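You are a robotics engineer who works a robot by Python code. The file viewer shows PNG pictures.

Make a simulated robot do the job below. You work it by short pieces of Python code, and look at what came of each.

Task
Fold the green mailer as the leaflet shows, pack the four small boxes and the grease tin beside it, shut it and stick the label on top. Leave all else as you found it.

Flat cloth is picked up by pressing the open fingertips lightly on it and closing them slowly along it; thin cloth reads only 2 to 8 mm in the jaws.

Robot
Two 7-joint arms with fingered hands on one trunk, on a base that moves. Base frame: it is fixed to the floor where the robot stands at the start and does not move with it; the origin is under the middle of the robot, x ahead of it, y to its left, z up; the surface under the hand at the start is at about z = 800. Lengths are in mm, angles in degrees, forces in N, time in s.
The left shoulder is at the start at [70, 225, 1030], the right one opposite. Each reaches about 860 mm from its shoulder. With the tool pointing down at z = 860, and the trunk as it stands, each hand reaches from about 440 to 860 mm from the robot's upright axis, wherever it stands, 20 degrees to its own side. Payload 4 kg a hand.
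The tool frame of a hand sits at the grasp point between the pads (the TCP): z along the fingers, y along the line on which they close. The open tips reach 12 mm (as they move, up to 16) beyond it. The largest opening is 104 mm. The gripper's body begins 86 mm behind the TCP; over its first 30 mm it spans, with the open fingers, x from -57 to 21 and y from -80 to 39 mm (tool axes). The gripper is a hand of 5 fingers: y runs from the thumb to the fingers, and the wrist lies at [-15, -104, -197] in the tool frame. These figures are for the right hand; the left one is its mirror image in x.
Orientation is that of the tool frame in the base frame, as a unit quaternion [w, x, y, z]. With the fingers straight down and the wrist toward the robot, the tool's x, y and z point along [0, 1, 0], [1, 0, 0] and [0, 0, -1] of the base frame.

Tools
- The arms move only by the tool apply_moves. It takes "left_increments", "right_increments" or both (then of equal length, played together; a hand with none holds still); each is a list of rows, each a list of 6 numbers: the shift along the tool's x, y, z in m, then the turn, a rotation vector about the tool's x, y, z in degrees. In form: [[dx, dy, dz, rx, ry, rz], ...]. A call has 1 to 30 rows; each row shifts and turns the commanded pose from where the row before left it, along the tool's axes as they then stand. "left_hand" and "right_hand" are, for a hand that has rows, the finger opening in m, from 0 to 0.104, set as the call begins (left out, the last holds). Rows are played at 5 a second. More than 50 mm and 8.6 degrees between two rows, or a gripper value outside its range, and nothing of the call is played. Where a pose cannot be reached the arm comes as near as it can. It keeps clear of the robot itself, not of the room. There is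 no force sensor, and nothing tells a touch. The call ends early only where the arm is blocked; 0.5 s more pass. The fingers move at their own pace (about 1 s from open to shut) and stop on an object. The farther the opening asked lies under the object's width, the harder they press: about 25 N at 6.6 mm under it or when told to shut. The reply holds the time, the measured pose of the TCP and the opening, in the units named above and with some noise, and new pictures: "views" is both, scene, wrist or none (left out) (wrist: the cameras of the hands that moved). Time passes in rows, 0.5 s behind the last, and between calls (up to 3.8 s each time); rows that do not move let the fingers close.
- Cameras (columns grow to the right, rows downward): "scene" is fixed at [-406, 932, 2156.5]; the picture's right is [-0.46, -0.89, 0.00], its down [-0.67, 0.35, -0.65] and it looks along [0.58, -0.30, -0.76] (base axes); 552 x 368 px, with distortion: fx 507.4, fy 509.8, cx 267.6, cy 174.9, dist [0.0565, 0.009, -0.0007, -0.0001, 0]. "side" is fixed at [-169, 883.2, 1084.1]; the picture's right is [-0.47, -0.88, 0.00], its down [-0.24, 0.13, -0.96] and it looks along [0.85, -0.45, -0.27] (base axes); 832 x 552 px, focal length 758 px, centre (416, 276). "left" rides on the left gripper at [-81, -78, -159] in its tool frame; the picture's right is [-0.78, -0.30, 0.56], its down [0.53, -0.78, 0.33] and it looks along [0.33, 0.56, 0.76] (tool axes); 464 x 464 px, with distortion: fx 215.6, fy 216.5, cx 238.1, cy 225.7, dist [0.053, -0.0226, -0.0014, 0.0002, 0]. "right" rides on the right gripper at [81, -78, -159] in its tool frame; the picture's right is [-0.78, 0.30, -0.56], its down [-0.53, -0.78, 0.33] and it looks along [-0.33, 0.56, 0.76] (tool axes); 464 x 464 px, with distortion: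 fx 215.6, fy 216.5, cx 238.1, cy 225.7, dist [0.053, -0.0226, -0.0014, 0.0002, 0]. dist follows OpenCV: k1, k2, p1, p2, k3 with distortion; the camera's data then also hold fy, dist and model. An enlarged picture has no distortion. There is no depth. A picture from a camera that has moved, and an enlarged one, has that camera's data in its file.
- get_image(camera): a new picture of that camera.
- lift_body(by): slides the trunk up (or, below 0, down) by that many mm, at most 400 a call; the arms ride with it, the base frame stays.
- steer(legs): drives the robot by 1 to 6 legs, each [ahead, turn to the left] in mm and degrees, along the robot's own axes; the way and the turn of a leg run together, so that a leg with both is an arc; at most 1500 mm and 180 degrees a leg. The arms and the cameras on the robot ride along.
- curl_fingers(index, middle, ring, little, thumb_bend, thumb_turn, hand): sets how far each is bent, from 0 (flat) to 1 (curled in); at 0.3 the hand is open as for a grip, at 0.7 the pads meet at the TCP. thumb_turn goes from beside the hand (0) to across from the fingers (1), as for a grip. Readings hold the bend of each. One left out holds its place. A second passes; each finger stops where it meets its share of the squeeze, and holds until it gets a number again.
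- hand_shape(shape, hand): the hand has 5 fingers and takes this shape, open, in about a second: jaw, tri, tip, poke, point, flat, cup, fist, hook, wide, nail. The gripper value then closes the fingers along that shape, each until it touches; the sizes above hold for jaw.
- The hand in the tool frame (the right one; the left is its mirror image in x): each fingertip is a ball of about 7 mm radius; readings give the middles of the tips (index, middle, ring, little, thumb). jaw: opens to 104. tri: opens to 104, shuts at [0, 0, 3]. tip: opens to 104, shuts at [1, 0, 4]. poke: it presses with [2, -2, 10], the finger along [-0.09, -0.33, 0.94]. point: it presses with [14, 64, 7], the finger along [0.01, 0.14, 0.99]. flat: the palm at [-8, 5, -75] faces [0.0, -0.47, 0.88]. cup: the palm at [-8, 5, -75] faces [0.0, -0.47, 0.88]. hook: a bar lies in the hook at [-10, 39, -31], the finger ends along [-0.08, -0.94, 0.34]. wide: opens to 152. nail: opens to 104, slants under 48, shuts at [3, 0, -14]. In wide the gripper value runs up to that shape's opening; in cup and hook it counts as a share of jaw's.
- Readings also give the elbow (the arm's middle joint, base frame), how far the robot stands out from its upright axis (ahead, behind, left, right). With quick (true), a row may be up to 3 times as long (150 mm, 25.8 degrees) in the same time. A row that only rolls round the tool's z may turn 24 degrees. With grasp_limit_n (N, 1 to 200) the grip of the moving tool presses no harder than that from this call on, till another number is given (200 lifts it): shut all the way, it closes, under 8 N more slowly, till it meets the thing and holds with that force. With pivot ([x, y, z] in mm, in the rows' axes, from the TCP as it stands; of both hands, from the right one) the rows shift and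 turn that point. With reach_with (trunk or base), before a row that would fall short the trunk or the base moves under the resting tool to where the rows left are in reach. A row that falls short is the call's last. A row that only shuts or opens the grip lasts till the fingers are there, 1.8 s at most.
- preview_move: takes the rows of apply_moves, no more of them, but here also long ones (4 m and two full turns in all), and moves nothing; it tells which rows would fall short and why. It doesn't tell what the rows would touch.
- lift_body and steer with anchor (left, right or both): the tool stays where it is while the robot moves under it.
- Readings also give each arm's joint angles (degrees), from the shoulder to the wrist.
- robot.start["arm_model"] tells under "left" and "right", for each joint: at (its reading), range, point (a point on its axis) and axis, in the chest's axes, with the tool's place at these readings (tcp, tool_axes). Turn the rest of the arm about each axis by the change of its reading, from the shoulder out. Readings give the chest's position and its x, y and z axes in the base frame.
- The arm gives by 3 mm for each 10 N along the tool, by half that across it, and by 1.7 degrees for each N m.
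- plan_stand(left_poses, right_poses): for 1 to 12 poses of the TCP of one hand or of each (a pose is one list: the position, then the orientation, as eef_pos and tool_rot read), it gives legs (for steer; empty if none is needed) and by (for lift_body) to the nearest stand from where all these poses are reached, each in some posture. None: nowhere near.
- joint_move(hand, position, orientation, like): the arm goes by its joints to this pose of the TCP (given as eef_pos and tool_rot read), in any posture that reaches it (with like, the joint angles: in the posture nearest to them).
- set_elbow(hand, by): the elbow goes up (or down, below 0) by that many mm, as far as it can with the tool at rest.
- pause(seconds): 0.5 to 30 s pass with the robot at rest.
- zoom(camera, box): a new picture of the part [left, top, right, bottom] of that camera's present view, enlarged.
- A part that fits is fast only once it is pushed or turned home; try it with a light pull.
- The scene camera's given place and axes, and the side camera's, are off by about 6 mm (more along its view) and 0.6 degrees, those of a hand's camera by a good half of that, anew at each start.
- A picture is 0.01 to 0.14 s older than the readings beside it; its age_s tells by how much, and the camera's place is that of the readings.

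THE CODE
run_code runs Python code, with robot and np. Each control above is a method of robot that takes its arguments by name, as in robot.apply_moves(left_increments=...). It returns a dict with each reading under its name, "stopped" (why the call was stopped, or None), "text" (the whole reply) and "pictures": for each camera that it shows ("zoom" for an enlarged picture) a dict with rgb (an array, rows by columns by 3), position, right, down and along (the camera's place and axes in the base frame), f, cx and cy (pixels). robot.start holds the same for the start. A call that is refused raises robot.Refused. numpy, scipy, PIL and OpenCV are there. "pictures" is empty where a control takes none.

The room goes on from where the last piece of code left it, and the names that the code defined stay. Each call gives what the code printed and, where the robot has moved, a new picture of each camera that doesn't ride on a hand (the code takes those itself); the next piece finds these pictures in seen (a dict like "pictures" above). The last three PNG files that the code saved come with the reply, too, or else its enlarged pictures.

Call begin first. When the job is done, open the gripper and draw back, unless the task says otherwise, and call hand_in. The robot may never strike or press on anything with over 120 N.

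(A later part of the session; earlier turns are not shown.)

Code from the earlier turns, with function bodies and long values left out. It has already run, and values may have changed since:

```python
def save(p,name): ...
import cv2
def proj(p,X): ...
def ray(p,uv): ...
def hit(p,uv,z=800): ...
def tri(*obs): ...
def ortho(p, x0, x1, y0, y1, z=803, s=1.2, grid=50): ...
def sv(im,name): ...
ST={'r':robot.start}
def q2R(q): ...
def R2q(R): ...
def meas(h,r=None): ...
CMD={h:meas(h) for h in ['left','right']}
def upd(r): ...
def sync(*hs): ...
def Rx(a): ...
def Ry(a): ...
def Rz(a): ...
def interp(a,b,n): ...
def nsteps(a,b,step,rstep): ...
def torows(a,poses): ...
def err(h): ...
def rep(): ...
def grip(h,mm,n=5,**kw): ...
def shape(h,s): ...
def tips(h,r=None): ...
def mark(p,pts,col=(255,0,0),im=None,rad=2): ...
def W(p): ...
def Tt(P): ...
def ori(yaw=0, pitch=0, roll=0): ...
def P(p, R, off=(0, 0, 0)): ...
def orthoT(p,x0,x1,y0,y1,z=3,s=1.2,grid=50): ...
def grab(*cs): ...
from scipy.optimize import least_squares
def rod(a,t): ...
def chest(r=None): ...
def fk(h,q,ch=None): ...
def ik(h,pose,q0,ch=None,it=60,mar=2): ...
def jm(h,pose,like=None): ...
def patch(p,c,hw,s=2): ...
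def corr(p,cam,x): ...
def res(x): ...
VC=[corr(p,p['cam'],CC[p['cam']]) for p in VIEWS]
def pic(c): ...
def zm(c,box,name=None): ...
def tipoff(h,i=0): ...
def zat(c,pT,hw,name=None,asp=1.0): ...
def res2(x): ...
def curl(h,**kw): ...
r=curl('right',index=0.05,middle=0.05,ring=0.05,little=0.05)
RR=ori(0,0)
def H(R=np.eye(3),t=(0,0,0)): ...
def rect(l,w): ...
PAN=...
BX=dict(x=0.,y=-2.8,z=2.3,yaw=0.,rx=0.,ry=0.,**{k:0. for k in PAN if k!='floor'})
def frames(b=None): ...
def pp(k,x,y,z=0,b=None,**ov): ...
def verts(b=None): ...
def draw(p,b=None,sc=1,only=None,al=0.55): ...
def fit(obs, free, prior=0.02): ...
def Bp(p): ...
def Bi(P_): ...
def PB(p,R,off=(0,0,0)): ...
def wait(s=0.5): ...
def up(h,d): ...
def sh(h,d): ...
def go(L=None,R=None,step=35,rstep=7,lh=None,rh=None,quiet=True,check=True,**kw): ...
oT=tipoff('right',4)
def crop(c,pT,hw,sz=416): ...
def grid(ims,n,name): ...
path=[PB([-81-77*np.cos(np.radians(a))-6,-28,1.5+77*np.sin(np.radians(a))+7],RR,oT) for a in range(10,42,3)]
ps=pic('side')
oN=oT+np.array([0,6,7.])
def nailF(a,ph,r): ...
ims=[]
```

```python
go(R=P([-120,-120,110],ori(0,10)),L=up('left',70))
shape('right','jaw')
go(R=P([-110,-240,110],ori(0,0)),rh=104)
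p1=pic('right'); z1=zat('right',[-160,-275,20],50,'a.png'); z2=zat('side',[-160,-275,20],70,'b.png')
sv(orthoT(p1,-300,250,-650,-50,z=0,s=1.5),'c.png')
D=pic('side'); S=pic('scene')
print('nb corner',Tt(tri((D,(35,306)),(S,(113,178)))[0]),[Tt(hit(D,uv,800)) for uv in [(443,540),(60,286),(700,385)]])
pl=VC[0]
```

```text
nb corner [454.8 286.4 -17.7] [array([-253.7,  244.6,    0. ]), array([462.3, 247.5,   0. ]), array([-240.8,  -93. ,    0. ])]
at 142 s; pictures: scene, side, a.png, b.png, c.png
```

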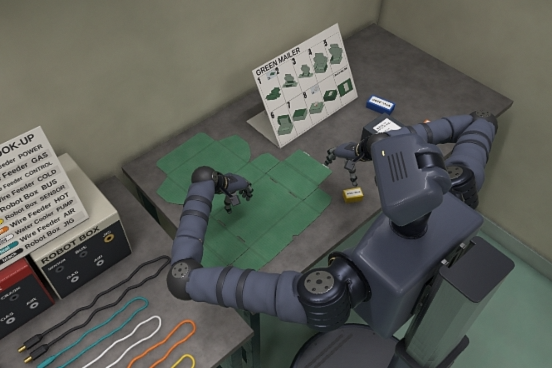

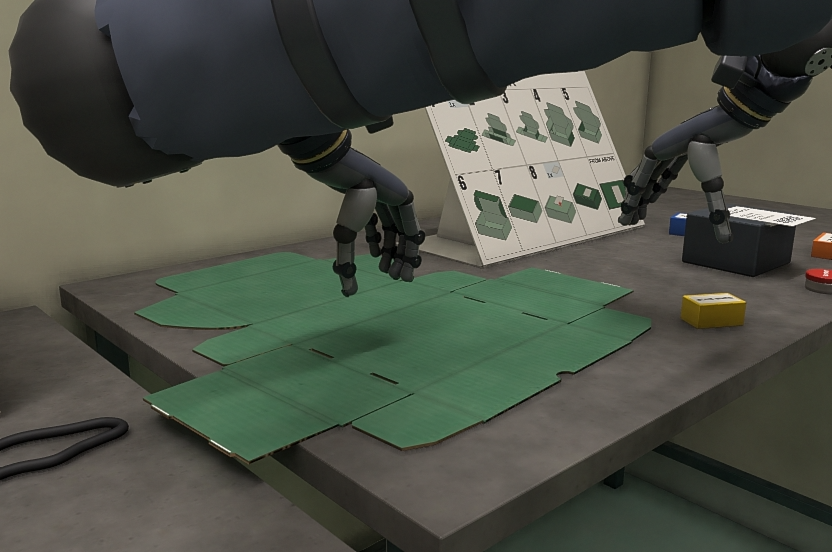

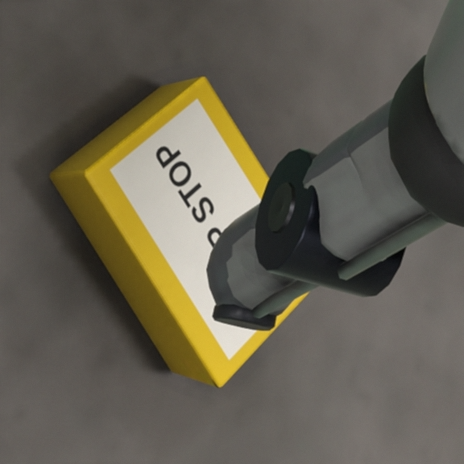

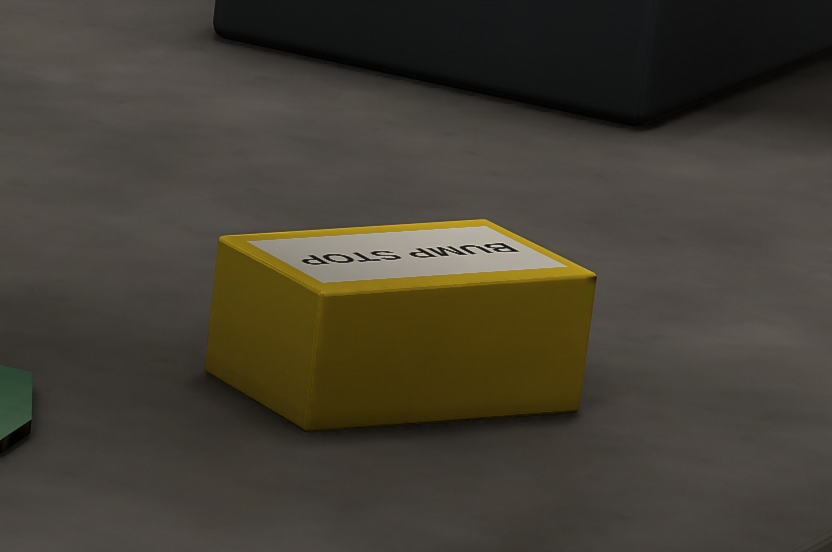

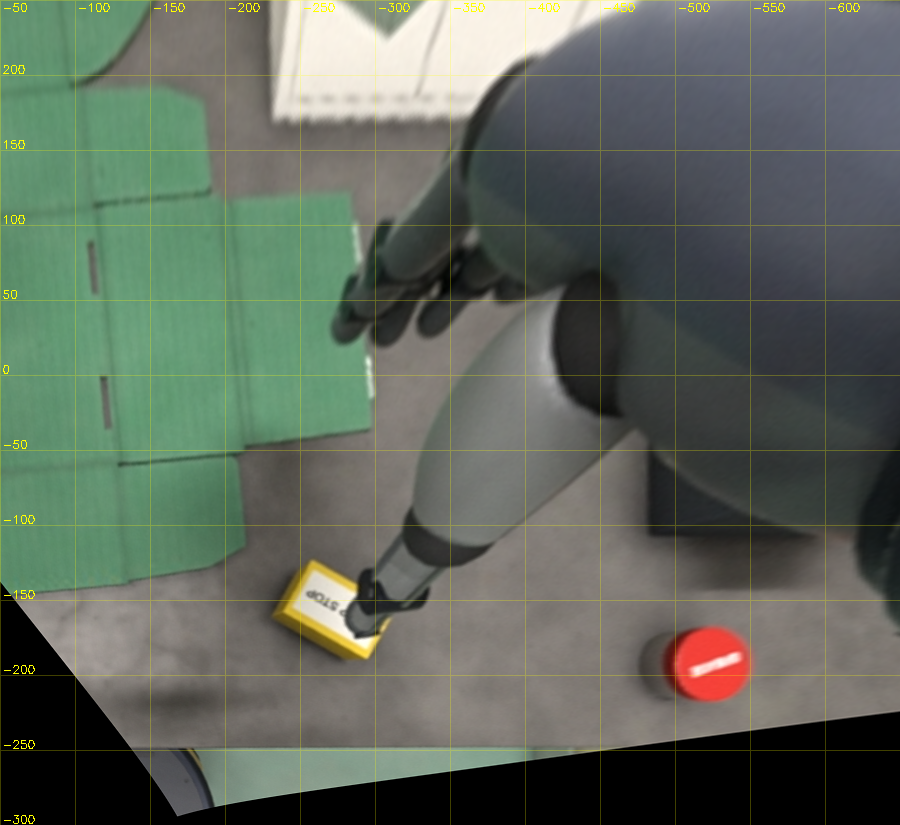

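```python
A_,B_,C_=[Tt(tri((z1,a),(z2,b))[0]) for a,b in [((205,77),(218,236)),((86,175),(322,294)),((220,388),(597,276))]]
print(A_,B_,C_,np.linalg.norm(A_-B_),np.linalg.norm(C_-B_))
cy=(A_+C_)/2; d=A_-B_; yawy=np.degrees(np.arctan2((C_-B_)[1],(C_-B_)[0]))+90; print(cy,yawy,np.degrees(np.arctan2(d[1],d[0])))
Ry_=ori(yawy,0); og=np.array([-5,0,0])
go(R=P([cy[0],cy[1],80],Ry_,og),rh=70)
go(R=P([cy[0],cy[1],17],Ry_,og),step=15)
r=grip('right',0,n=6,grasp_limit_n=10); print(r['right_finger_gap'],r['right_fingertips'])
go(R=up('right',60),step=15)
zat('side',[cy[0],cy[1],60],120,'a.png'); rep()
```

```text
[-130.9 -249.3   27. ] [-161.9 -232.2   26.7] [-190.1 -281.9   26.6] 35.39088484922355 57.18631170996608
[-160.5 -265.6   26.8] -29.554246792833666 -29.01048941073963
Traceback (most recent call last):
  File "code26", line 6, in <module>
    go(R=P([cy[0],cy[1],80],Ry_,og),rh=70)
    ~~^^^^^^^^^^^^^^^^^^^^^^^^^^^^^^^^^^^^
  File "code20", line 26, in go
    if 'every row is in reach' not in t: raise RuntimeError('PREVIEW: '+t[:900])
                                         ^^^^^^^^^^^^^^^^^^^^^^^^^^^^^^^^^^^^^^^
RuntimeError: PREVIEW: right hand would fall short: row 3, 4, 5 (row 3: joint 4 at its end (1 is at the shoulder); short by 6.0 mm and 2.0 degrees; the last pose is in reach with the trunk moved by 50.0 mm; with reach_with the robot looks for a place from which the rows are in reach)
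right fingertips at the last pose, as now bent (base frame): [[452.0, 198.0, 875.0], [447.0, 181.0, 874.0], [442.0, 165.0, 878.0], [435.0, 151.0, 896.0], [335.0, 224.0, 877.0]]
at 142 s; pictures: scene, side
```

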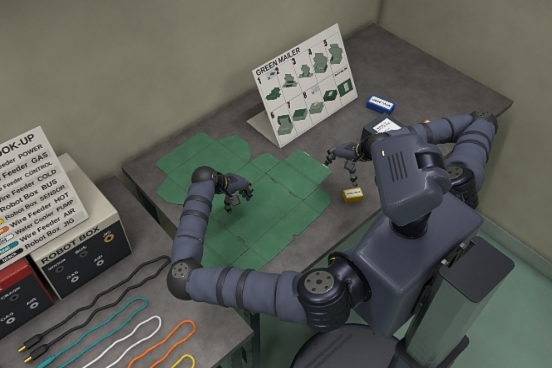

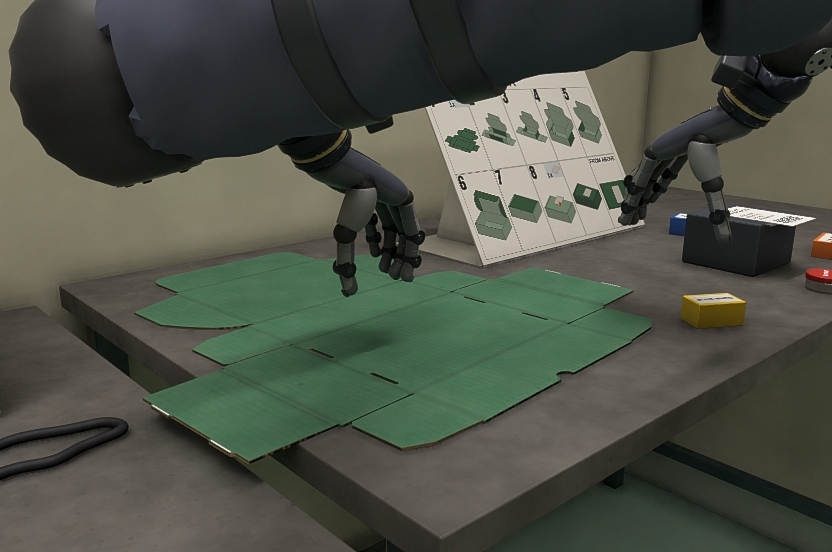

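```python
def drive(legs,**kw):
    r=upd(robot.steer(legs=legs,**kw)); 
    a=kw.get('anchor')
    for h in ['left','right']:
        if a not in (h,'both'): sync(h)
    print('robot',r['robot x, y, heading'],Tt(r['chest position'])); return r
def lift(by,**kw):
    r=upd(robot.lift_body(by=by,**kw)); a=kw.get('anchor')
    for h in ['left','right']:
        if a not in (h,'both'): sync(h)
    return r
drive([[-120,0]])
go(R=P([cy[0],cy[1],80],Ry_,og),rh=70)
go(R=P([cy[0],cy[1],16],Ry_,og),step=15)
r=grip('right',0,n=6,grasp_limit_n=10); print(r['right_finger_gap'],r['right_fingertips'])
go(R=up('right',60),step=15)
zat('side',[cy[0],cy[1],60],120,'a.png'); rep()
```

```text
robot [-152.3, 340.2, 13.4] [-651.6   -3.3  361.7]
29.3 [[5.5, 21.0, 3.8], [-11.0, 20.2, 4.0], [-28.3, 19.9, -0.3], [-43.6, 17.1, -12.0], [0.7, -25.0, 3.4]]
left pos [376.1 548.4 874.6] err [-1.3 -0.8 -0.3] rot [ 0.  -0.1 -0. ] gap 57.7 elb [89.4, 806.1, 1077.0] q [71.6, 35.1, -77.1, 83.7, 98.9, -61.9, -42.7]
right pos [391.6 206.4 874.6] err [-1.8 -2.3 -1.4] rot [-0.   0.3 -0.2] gap 29.2 elb [203.4, -76.0, 1063.9] q [59.6, 56.0, -71.8, 123.3, 35.1, -94.3, 91.1]
at 151 s; pictures: scene, side, a.png
```

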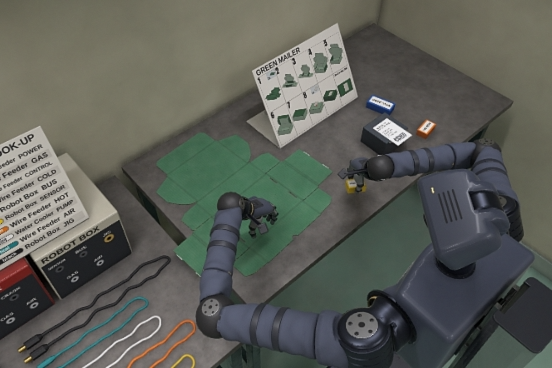

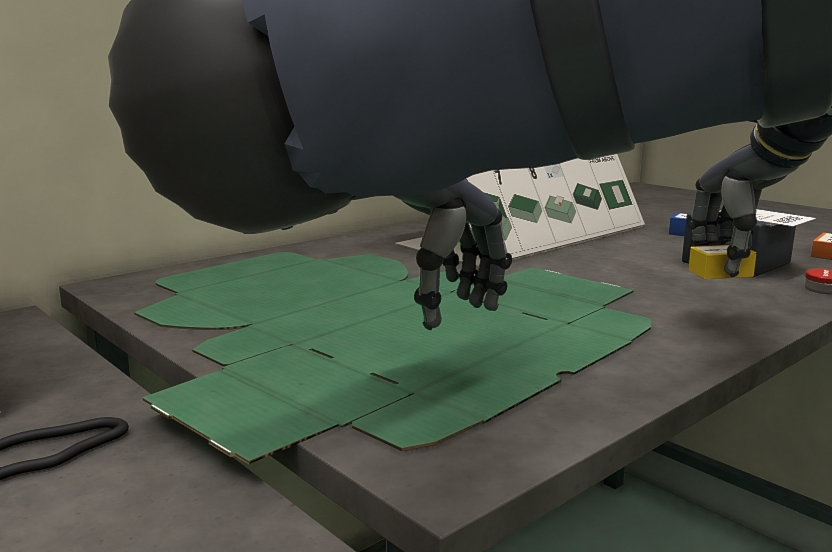

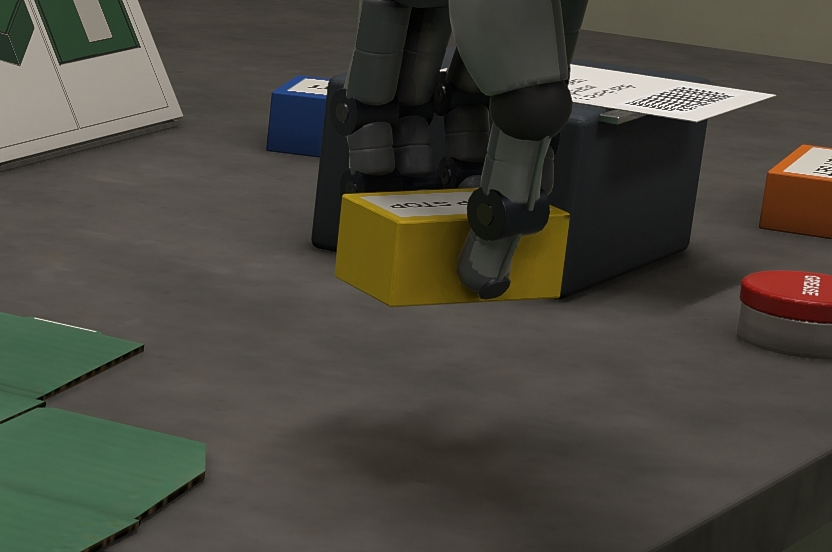

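```python
go(R=[P([-15,-400,78],ori(0,0),og)]); go(R=P([-15,-400,15.5],ori(0,0),og),step=12)
grip('right',60,n=4); go(R=up('right',100))
grip('right',60,n=1,grasp_limit_n=200)
RLs,RRs=ori(-25,0),ori(25,0)
go(L=PB([-25,70,70],RLs),R=PB([-25,-70,70],RRs))
go(L=PB([-25,70,18],RLs),R=PB([-25,-70,18],RRs))
go(L=PB([-25,70,11],RLs),R=PB([-25,-70,11],RRs),step=4); print(Bi(tips('left')),Bi(tips('right'))); rep()
def slide(x,y,yaw,hands=('left','right'),step=12):
    a=np.array([BX['x'],BX['y'],BX['yaw']]); b=np.array([x,y,yaw]); n=max(1,int(abs(b[2]-a[2])/3))
    path={h:[] for h in hands}
    for t in np.arange(1,n+1)/n:
        c=a+(b-a)*t; dR=Rz(c[2]-a[2])
        for h in hands: path[h].append((W([c[0],c[1],0])+dR@(CMD[h][0]-W([a[0],a[1],0])),dR@CMD[h][1]))
    go(L=path.get('left'),R=path.get('right'),step=step); BX.update(x=float(x),y=float(y),yaw=float(yaw))
slide(-50,5,2.5)
sv(draw(pic('side'),sc=1.2),'a.png')
```

```text
[[  4.4  47.4  10.7]
 [ 12.5  62.9  11.5]
 [ 20.1  77.   12.5]
 [ 27.5  91.3  26.5]
 [-60.1  83.9  11.2]] [[  3.5 -50.1  11. ]
 [  9.5 -65.9  10.2]
 [ 17.  -79.9  14. ]
 [ 26.  -91.9  26.1]
 [-63.  -87.8  12.1]]
left pos [450.1 561.5 814.3] err [-0.7 -1.7  3.3] rot [-0.  -0.3 -0.2] gap 58.6 elb [108.7, 778.1, 1053.8] q [68.8, 28.9, -84.8, 83.5, 46.5, -53.9, 45.2]
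right pos [494.  428.8 814.9] err [-2.  -1.9  3.9] rot [ 0.1 -0.  -0.1] gap 60.4 elb [272.4, 79.4, 1037.1] q [64.8, 25.5, -76.6, 77.0, 53.2, -52.2, 24.2]
at 164 s; pictures: scene, side, a.png
```

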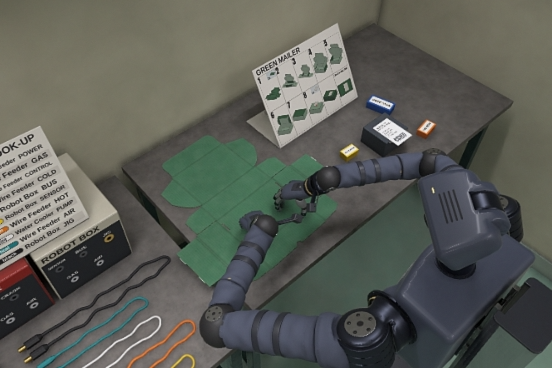

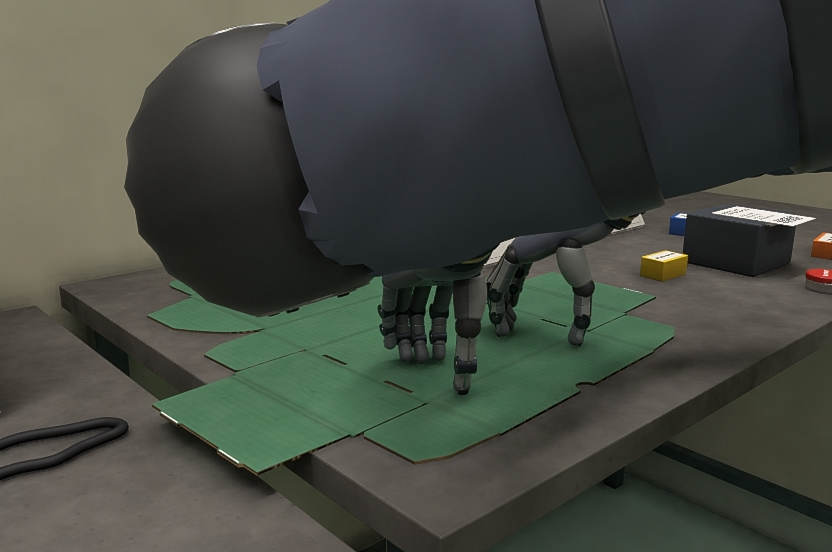

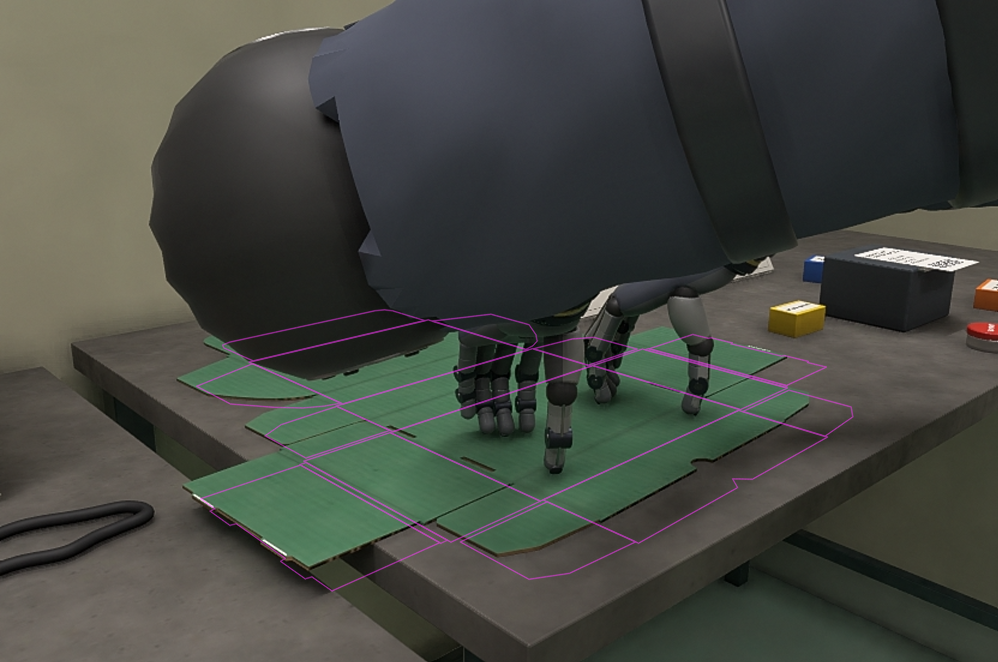

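```python
from scipy.ndimage import map_coordinates
def green(p):
    im=np.asarray(p['rgb']).astype(np.float32); return (im[...,1]-0.5*(im[...,0]+im[...,2]))/(im.mean(-1)+12)
def mmask(p,b):
    Hh,Ww=p['rgb'].shape[:2]; m=np.zeros((Hh,Ww),np.uint8)
    for k,v in verts(b).items():
        pts=np.vstack([a+np.linspace(0,1,6,endpoint=False)[:,None]*(c-a) for a,c in zip(v,np.roll(v,-1,0))])
        uv=proj(p,W(pts)); ok=np.abs(uv).max(1)<3000
        if ok.sum()>2: cv2.fillPoly(m,[np.round(uv[ok]*16).astype(np.int32)],1,8,4)
    return m
EP=[]
for k in PAN:
    v=np.array(PAN[k][2],float)
    for a,c in zip(v,np.roll(v,-1,0)):
        L_=np.linalg.norm(c-a); n=int(L_/7)
        for t in (np.arange(n)+0.5)/max(n,1): EP.append((k,a+(c-a)*t,(c-a)/L_))
EK=np.array([e[0] for e in EP]); EX=np.array([[*e[1],0,1] for e in EP]); ET=np.array([[*e[2],0,0] for e in EP])
def epts(b,A=EX):
    F=frames(b); o=np.zeros((len(EP),3))
    for k in PAN: m=EK==k; o[m]=(A[m]@F[k].T)[:,:3]
    return o
def afit(ps_,free,rs=(25,12,6,4),th=0.2,show='a.png',sc=None,use=None):
    x0=np.array([BX[k] for k in free],float); G=[green(p) for p in ps_]
    for rmm in rs:
        obs=[]; X=W(epts(BX)); X2=W(epts(BX,EX+ET))
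        for p,g in zip(ps_,G):
            m=mmask(p,BX); Hh,Ww=m.shape; uv=proj(p,X); t=proj(p,X2)-uv; t/=np.linalg.norm(t,axis=1)[:,None]+1e-9; nn=np.c_[t[:,1],-t[:,0]]
            k=p['f']/np.linalg.norm(X-p['position'],axis=1); ids=[];tg=[];ns=[]
            for i in np.where((uv[:,0]>6)&(uv[:,0]<Ww-7)&(uv[:,1]>6)&(uv[:,1]<Hh-7))[0]:
                if use and EK[i] not in use: continue
                a=np.round(uv[i]+2.5*nn[i]).astype(int); c=np.round(uv[i]-2.5*nn[i]).astype(int)
                if m[a[1],a[0]]==m[c[1],c[0]]: continue
                n=nn[i] if m[c[1],c[0]] else -nn[i]
                r=max(2.5,rmm*k[i]); s=np.arange(-r,r,0.5); q=uv[i]+s[:,None]*n
                v=map_coordinates(g,[q[:,1],q[:,0]],order=1,mode='nearest'); j=np.where((v[:-1]>th)&(v[1:]<=th))[0]
                if len(j)==0: continue
                j=j[np.argmin(np.abs(s[j]))]; ids.append(i); tg.append(uv[i]+n*(s[j]+0.5*(v[j]-th)/(v[j]-v[j+1]))); ns.append(n/k[i])
            if ids: obs.append((p,np.array(ids),np.array(tg),np.array(ns)))
        def f(x):
            X=W(epts(dict(BX,**dict(zip(free,x)))))
            return np.concatenate([((proj(p,X[i])-tg)*n).sum(1) for p,i,tg,n in obs]+[(x-x0)*0.03])
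        s=least_squares(f,[BX[k] for k in free],loss='cauchy',f_scale=max(1,rmm/4)); BX.update(dict(zip(free,map(float,s.x))))
    print({k:round(BX[k],1) for k in free},'n',[len(o[1]) for o in obs],'med',round(float(np.median(np.abs(s.fun))),2))
    if show: showm(ps_,show)
def showm(ps_,name='a.png'):
    ims=[draw(p,sc=640/p['rgb'].shape[0]) for p in ps_]
    if len(ims)<=2: sv(np.hstack(ims),name)
    else:
        rows=[np.hstack(ims[i:i+2]) for i in range(0,len(ims),2)]; grid(rows,1,name)
go(L=up('left',25),R=up('right',25),lh=104,rh=104)
BX.update(x=-12.,y=2.,yaw=3.)
afit([pic('side'),pic('left'),pic('right')],['x','y','yaw'],show=None)
go(L=PB([-12,78,35],RLs),R=PB([-12,-78,35],RRs)); wait(); 
go(L=PB([-12,78,11],RLs),R=PB([-12,-78,11],RRs),step=8); print(Bi(tips('left'))[:,2],Bi(tips('right'))[:,2],err('left')[0],err('right')[0])
slide(-60,6,1.5,step=8)
afit([pic('side'),pic('left'),pic('right')],['x','y','yaw'],rs=(40,25,12,6,4))
```

```text
{'x': -12.2, 'y': 3.8, 'yaw': 3.7} n [243, 149, 163] med 0.85
[11.1 10.4 14.9 33.  12.8] [11.4 11.8 14.1 33.8 12. ] [-2.7 -0.2  3.4] [-3.6 -0.5  2.7]
{'x': -12.2, 'y': 4.3, 'yaw': 3.8} n [206, 145, 160] med 0.78
at 170 s; pictures: scene, side, a.png
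```

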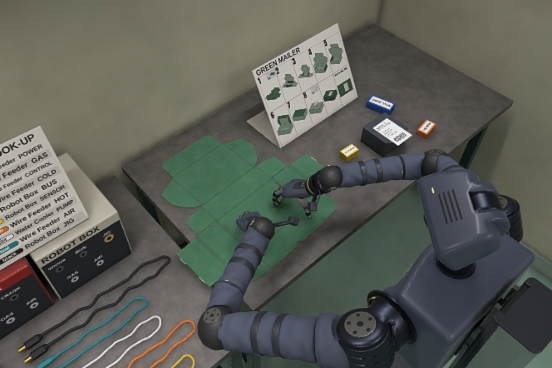

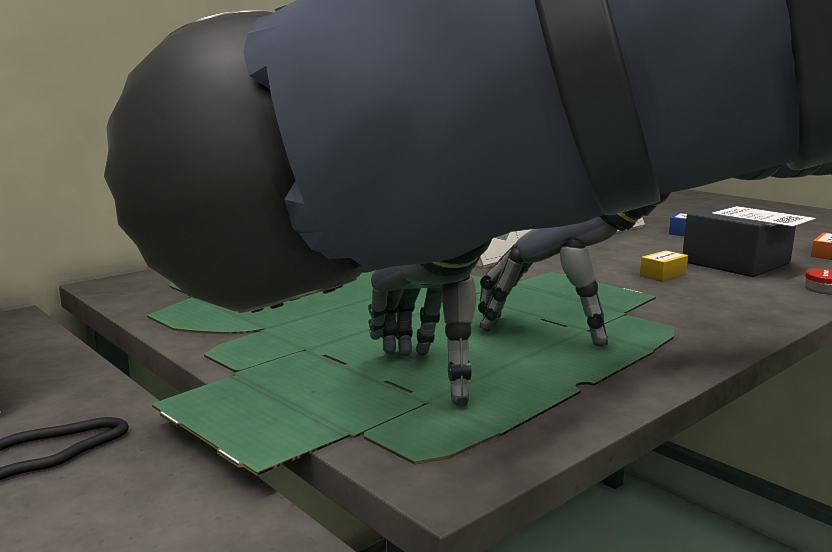

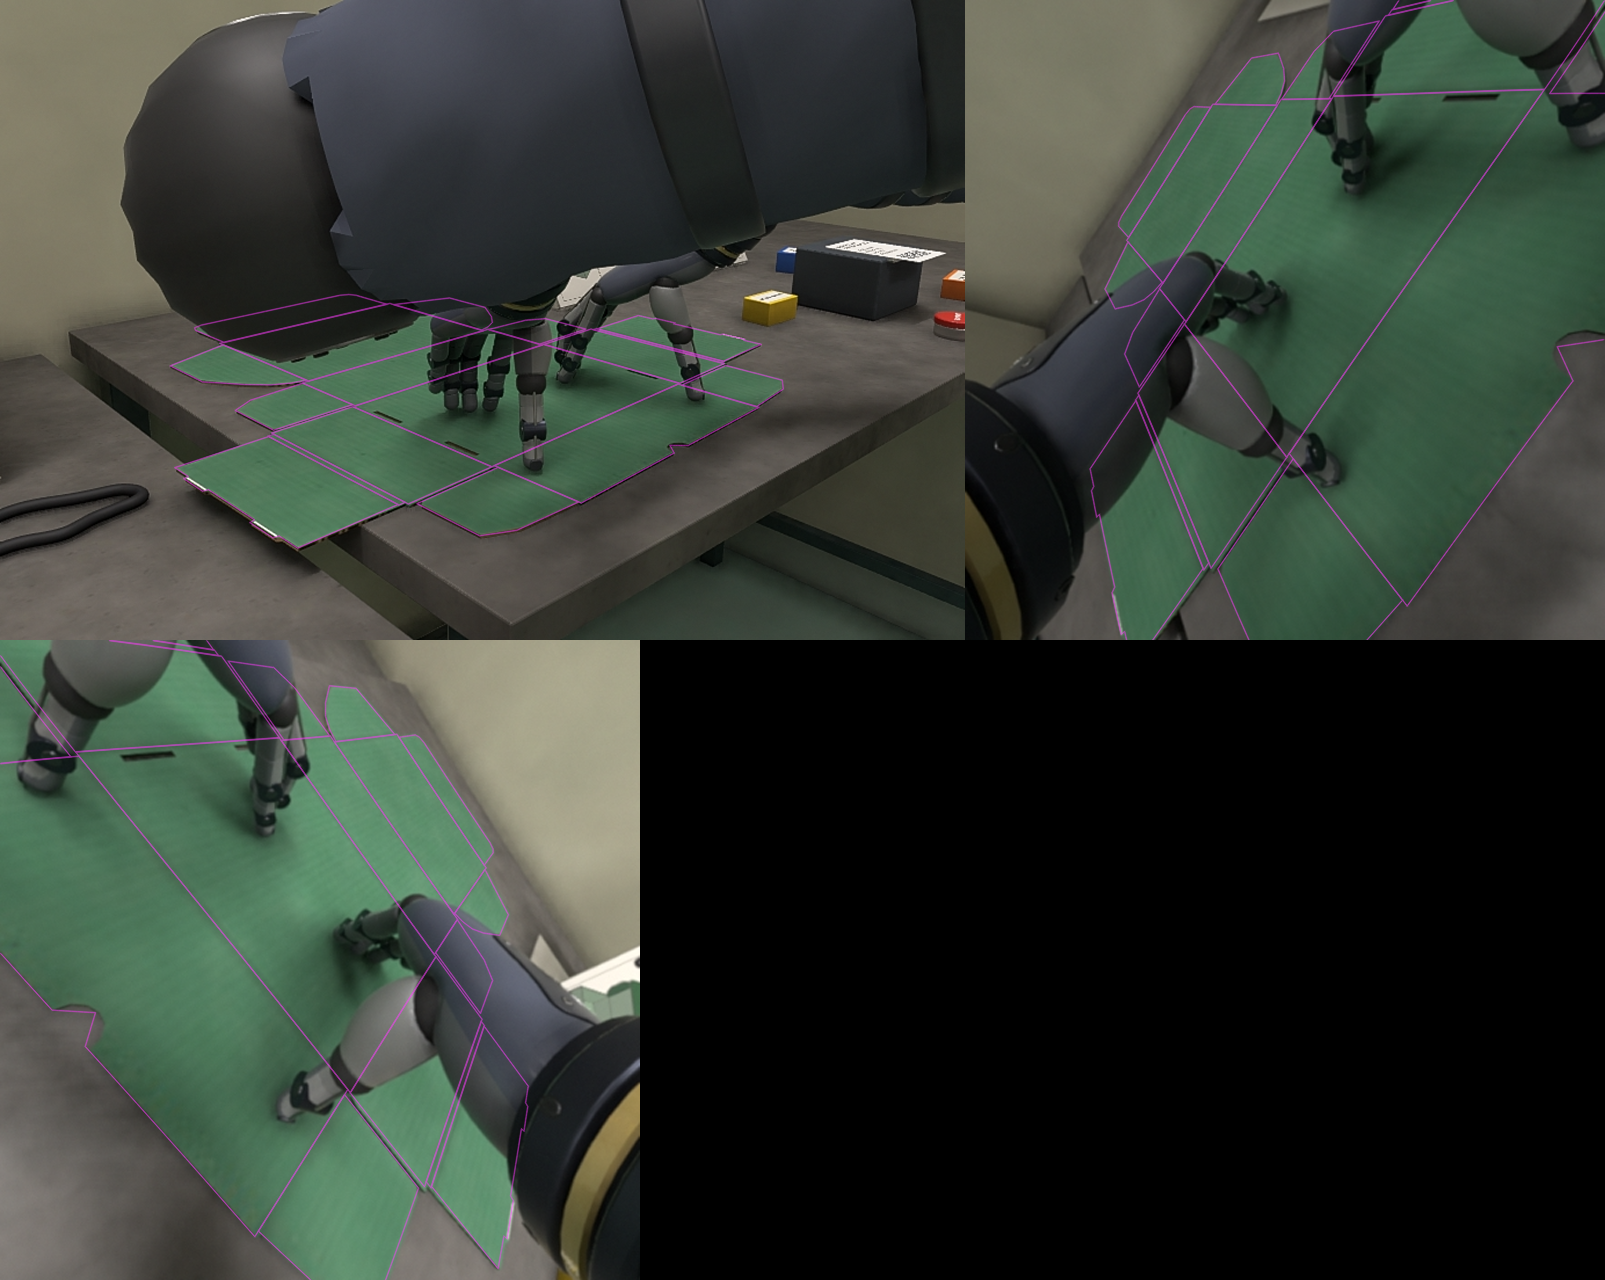

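```python
go(L=up('left',50),R=up('right',50))
RLs,RRs=ori(-12,-5),ori(12,-5)
go(L=PB([-70,110,60],RLs),R=PB([-70,-110,60],RRs))
shape('left','flat'); shape('right','flat'); wait(1.5)
oL=tipoff('left',1); oR=tipoff('right',1); print(ST['r']['left_fingertips'],ST['r']['right_fingertips'])
go(L=PB([30,95,22],RLs,oL),R=PB([30,-95,22],RRs,oR))
go(L=PB([30,95,4],RLs,oL),R=PB([30,-95,4],RRs,oR),step=6); print(Bi(tips('left'))[:,2],Bi(tips('right'))[:,2],err('left')[0],err('right')[0])
slide(-60,6,1.5,step=8)
afit([pic('side'),pic('left'),pic('right')],['x','y','yaw'],rs=(40,25,12,6,4),show=None); showm([pic('side')])
```

```text
[[-11.2, 92.3, -20.4], [9.6, 105.5, -19.0], [32.3, 98.6, -24.3], [55.2, 73.6, -34.3], [-39.2, 56.1, -47.1]] [[11.7, 95.8, -23.9], [-10.9, 105.5, -18.8], [-32.6, 97.0, -24.4], [-54.8, 76.3, -37.5], [40.7, 57.1, -47.1]]
[ 9.   9.2 13.  24.2 39. ] [10.9  8.  11.4 24.3 36.8] [-2.5  0.6  2. ] [-0.6 -0.9 -0.4]
{'x': -52.2, 'y': 5.3, 'yaw': 2.0} n [150, 126, 124] med 0.73
at 179 s; pictures: scene, side, a.png
```

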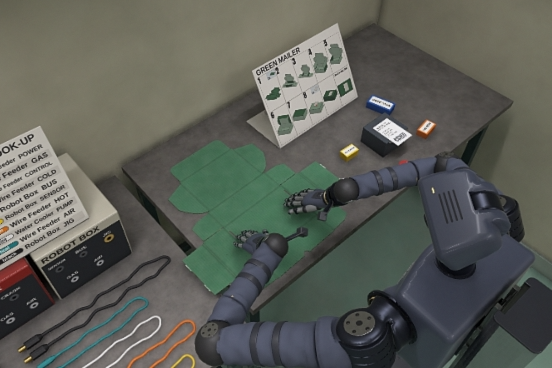

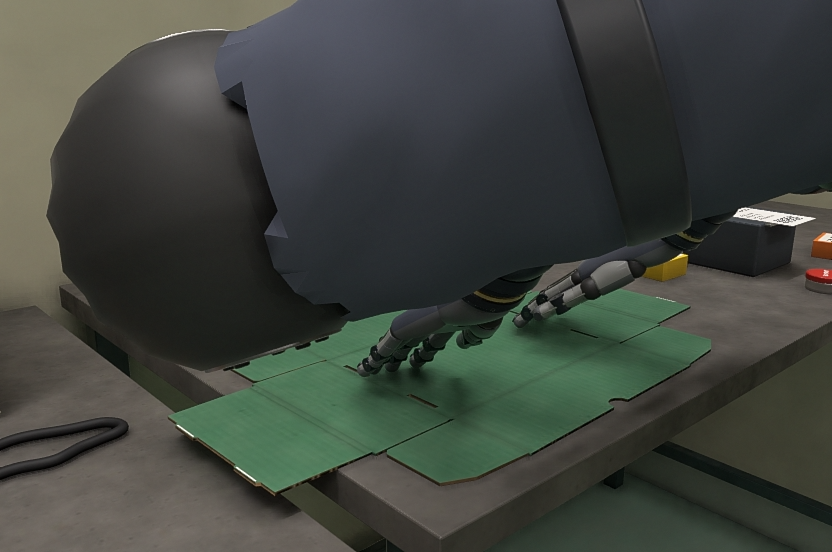

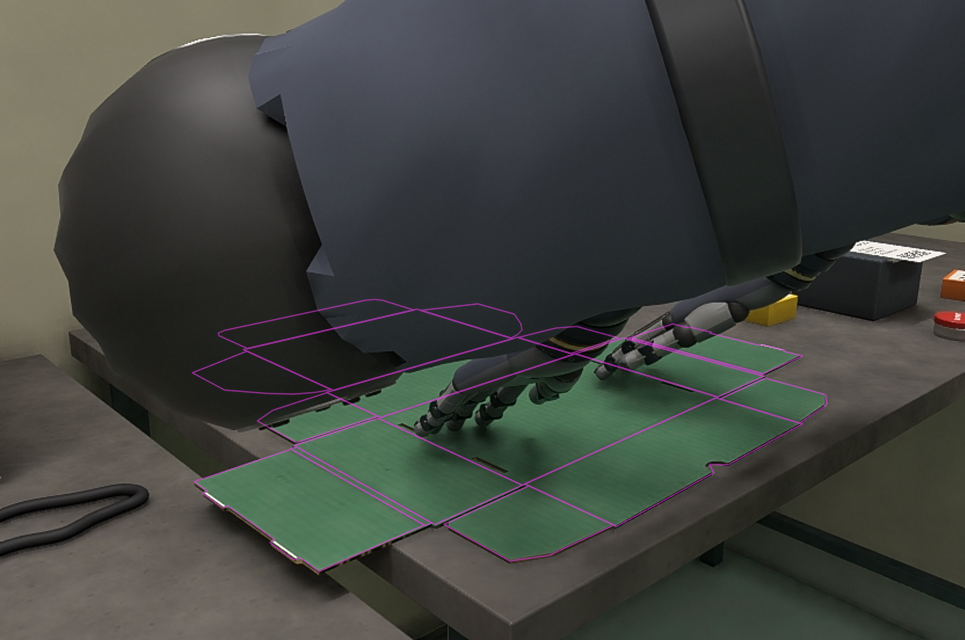

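```python
slide(-128,8,0,step=8)
go(L=up('left',60),R=up('right',60))
afit([pic('side'),pic('left'),pic('right')],['x','y','yaw'],rs=(20,12,6,4),show=None)
shape('left','jaw'); grip('left',70,n=2)
go(R=PB([-150,-90,90],ori(0,0)))
shape('right','nail'); grip('right',46,n=8); curl('right',index=1,middle=1,ring=1,little=1); wait(1.5); print(ST['r']['right_fingertips'])
oT=tipoff('right',4)
RL=ori(-88,0)
go(L=PB([22,74,60],RL),R=PB([-195,-28,60],RR,oT)); go(L=PB([22,74,16],RL)); go(L=PB([22,74,8],RL),step=4)
go(R=PB([-195,-28,-12],RR,oT),step=15)
go(R=PB([-155,-28,-12],RR,oT),step=10); rep()
zat('side',Bp([-150,-28,10]),120,'a.png')
```

```text
{'x': -117.5, 'y': 8.2, 'yaw': -0.3} n [240, 151, 159] med 1.12
[[5.2, -6.0, -56.2], [-10.1, -6.6, -57.7], [-25.1, -9.2, -62.1], [-35.3, -8.8, -66.7], [1.3, -30.6, -15.1]]
left pos [371.2 556.9 815.1] err [-2.  -0.3  7.1] rot [-0.  -0.8  0.3] gap 71.1 elb [82.9, 805.2, 1058.6] q [68.6, 34.6, -82.5, 78.6, 103.2, -56.5, -54.7]
right pos [249.2 423.2 779.4] err [-5.4  0.4  6.5] rot [ 0.2 -1.3  0. ] gap 36.2 elb [234.1, 83.1, 964.6] q [51.0, 23.4, -90.1, 119.5, 12.9, -95.9, 91.3]
at 198 s; pictures: scene, side, a.png
```

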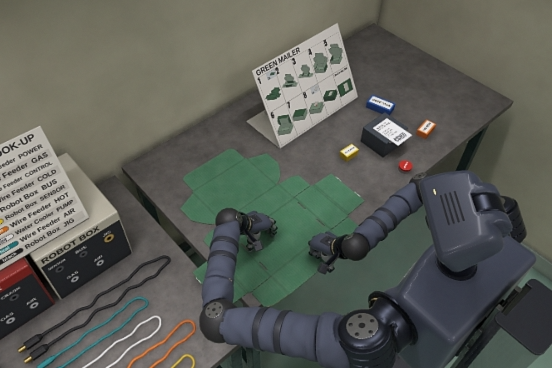

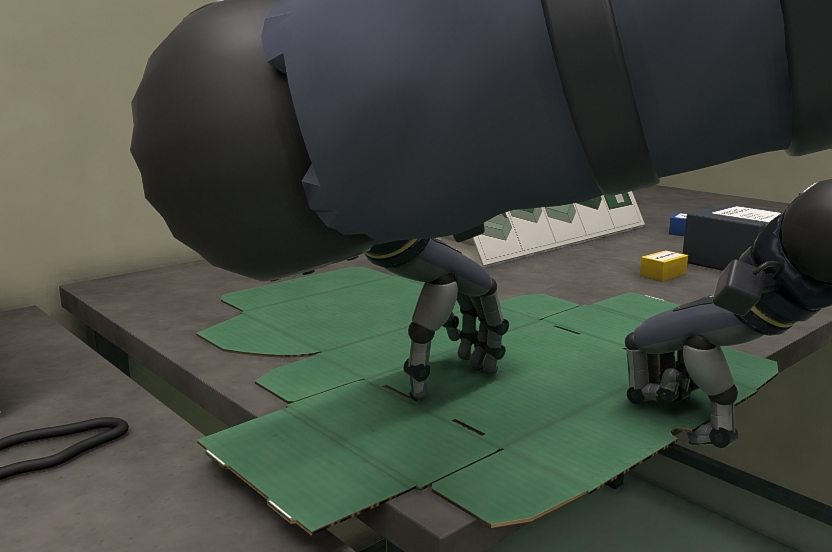

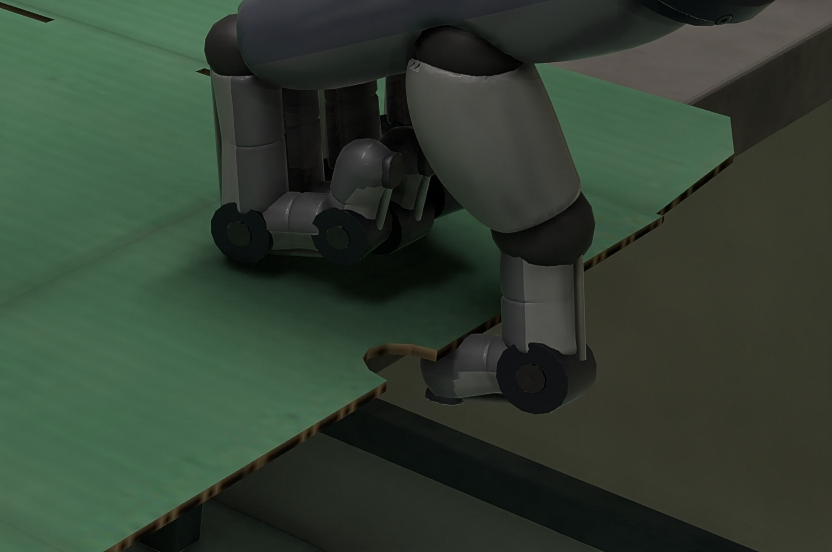

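```python
def Fpt(a,r=70,d=9.5,y=-28):
    a=np.radians(a); return [-84.2-r*np.cos(a)-d*np.sin(a),y,2.3+r*np.sin(a)-d*np.cos(a)]
go(R=[PB(Fpt(a),RR,oT) for a in range(0,101,5)],step=10); print(err('right'),err('left'))
BX['F']=100.
afit([pic('side'),pic('left'),pic('right')],['x','y','yaw','F'],rs=(20,12,6,4),show=None); ims=[draw(pic('side'))]
go(R=[PB(Fpt(a),RR,oT) for a in range(100,19,-10)],step=15)
ims.append(draw(pic('side'))); grid(ims,2,'a.png')
```

```text
(array([-3.5, -2.6, -0.3]), array([0.2, 0.1, 0.1])) (array([ 1. , -1. ,  6.4]), array([-0.4, -0.7,  0.4]))
{'x': -112.1, 'y': 6.7, 'yaw': 2.2, 'F': 89.1} n [298, 93, 180] med 0.7
at 205 s; pictures: scene, side, a.png
```

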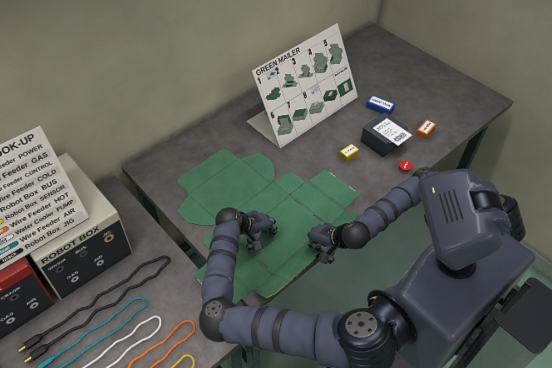

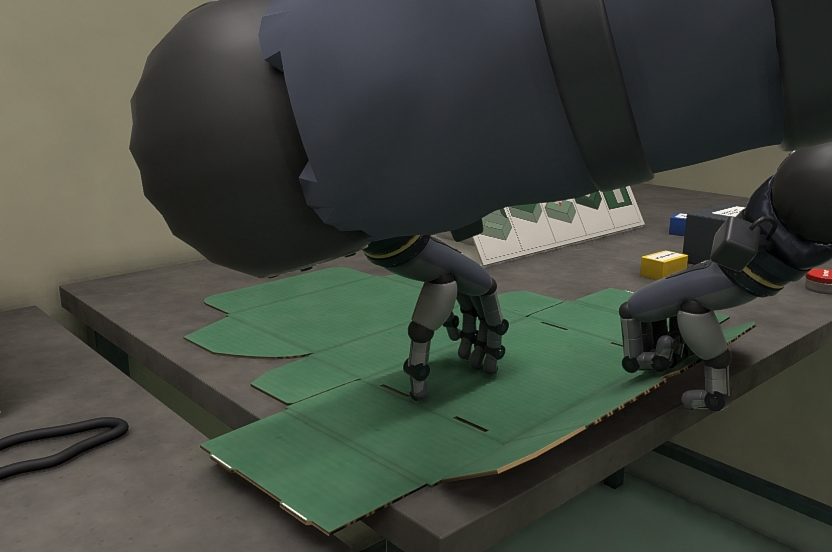

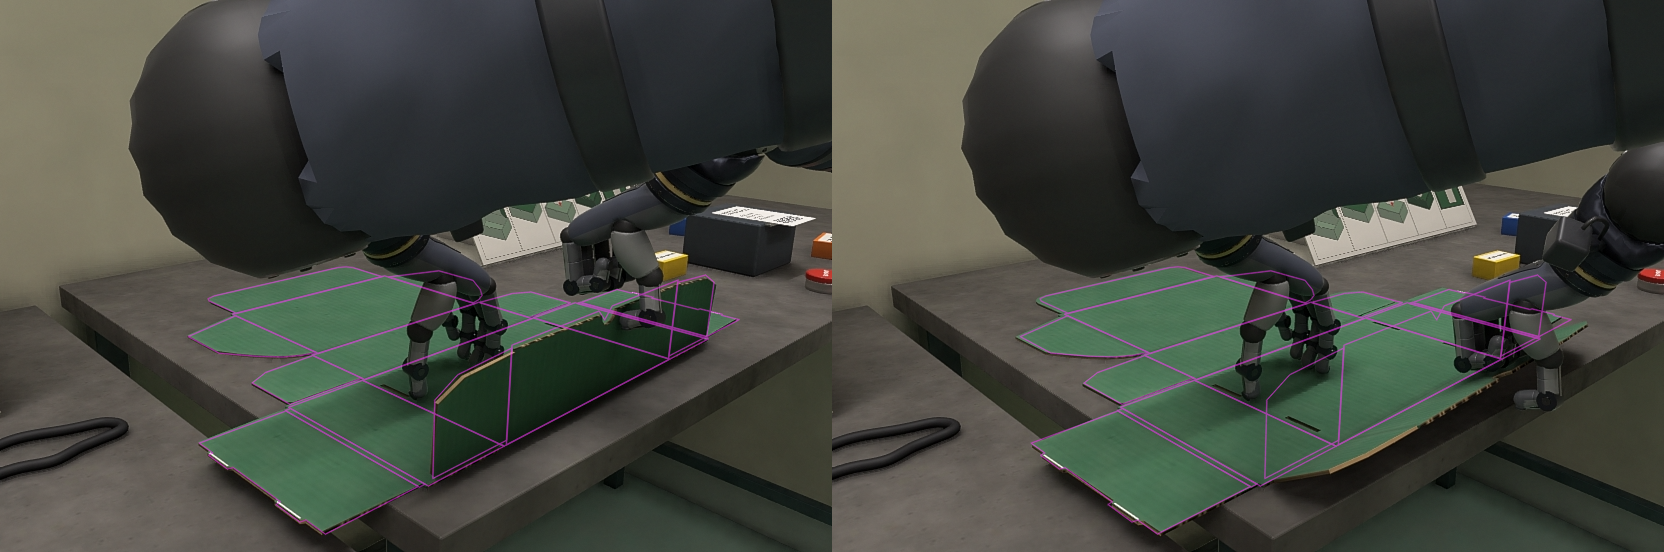

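```python
BX['F']=28.
afit([pic('side'),pic('left')],['x','y','yaw','F'],rs=(12,6,4),show=None)
go(L=PB([18,74,4],RL)) if False else go(L=up('left',-3))
go(R=[PB(Fpt(a,y=-22),ori(0,min(28,(a-20)*0.6)),oT) for a in range(25,121,5)],step=10); print(err('right'),err('left'))
BX['F']=110.
afit([pic('side'),pic('left'),pic('right')],['x','y','yaw','F'],rs=(20,12,6,4),show=None); ims=[draw(pic('side'))]
for a in (95,80,65):
    go(R=PB(Fpt(a,r=72,y=-22),ori(0,35),oT),step=8)
    BX['F']=float(a); afit([pic('side'),pic('left'),pic('right')],['x','y','yaw','F'],rs=(20,12,6,4),show=None); ims.append(draw(pic('side')))
grid(ims,2,'a.png')
```

```text
{'x': -105.4, 'y': 5.5, 'yaw': 3.5, 'F': 30.2} n [249, 100] med 0.97
(array([-4. , -2.8,  0.7]), array([-0.1,  0. ,  0.1])) (array([ 0.5, -1.4,  9.3]), array([ 0.1, -0.6,  0.4]))
{'x': -103.8, 'y': 5.7, 'yaw': 5.1, 'F': 116.2} n [302, 142, 144] med 0.72
{'x': -104.6, 'y': 5.3, 'yaw': 5.2, 'F': 93.8} n [302, 110, 160] med 0.6
{'x': -104.3, 'y': 5.3, 'yaw': 5.2, 'F': 79.4} n [302, 101, 159] med 0.58
{'x': -104.6, 'y': 5.3, 'yaw': 5.2, 'F': 71.0} n [281, 69, 171] med 0.99
at 215 s; pictures: scene, side, a.png
```

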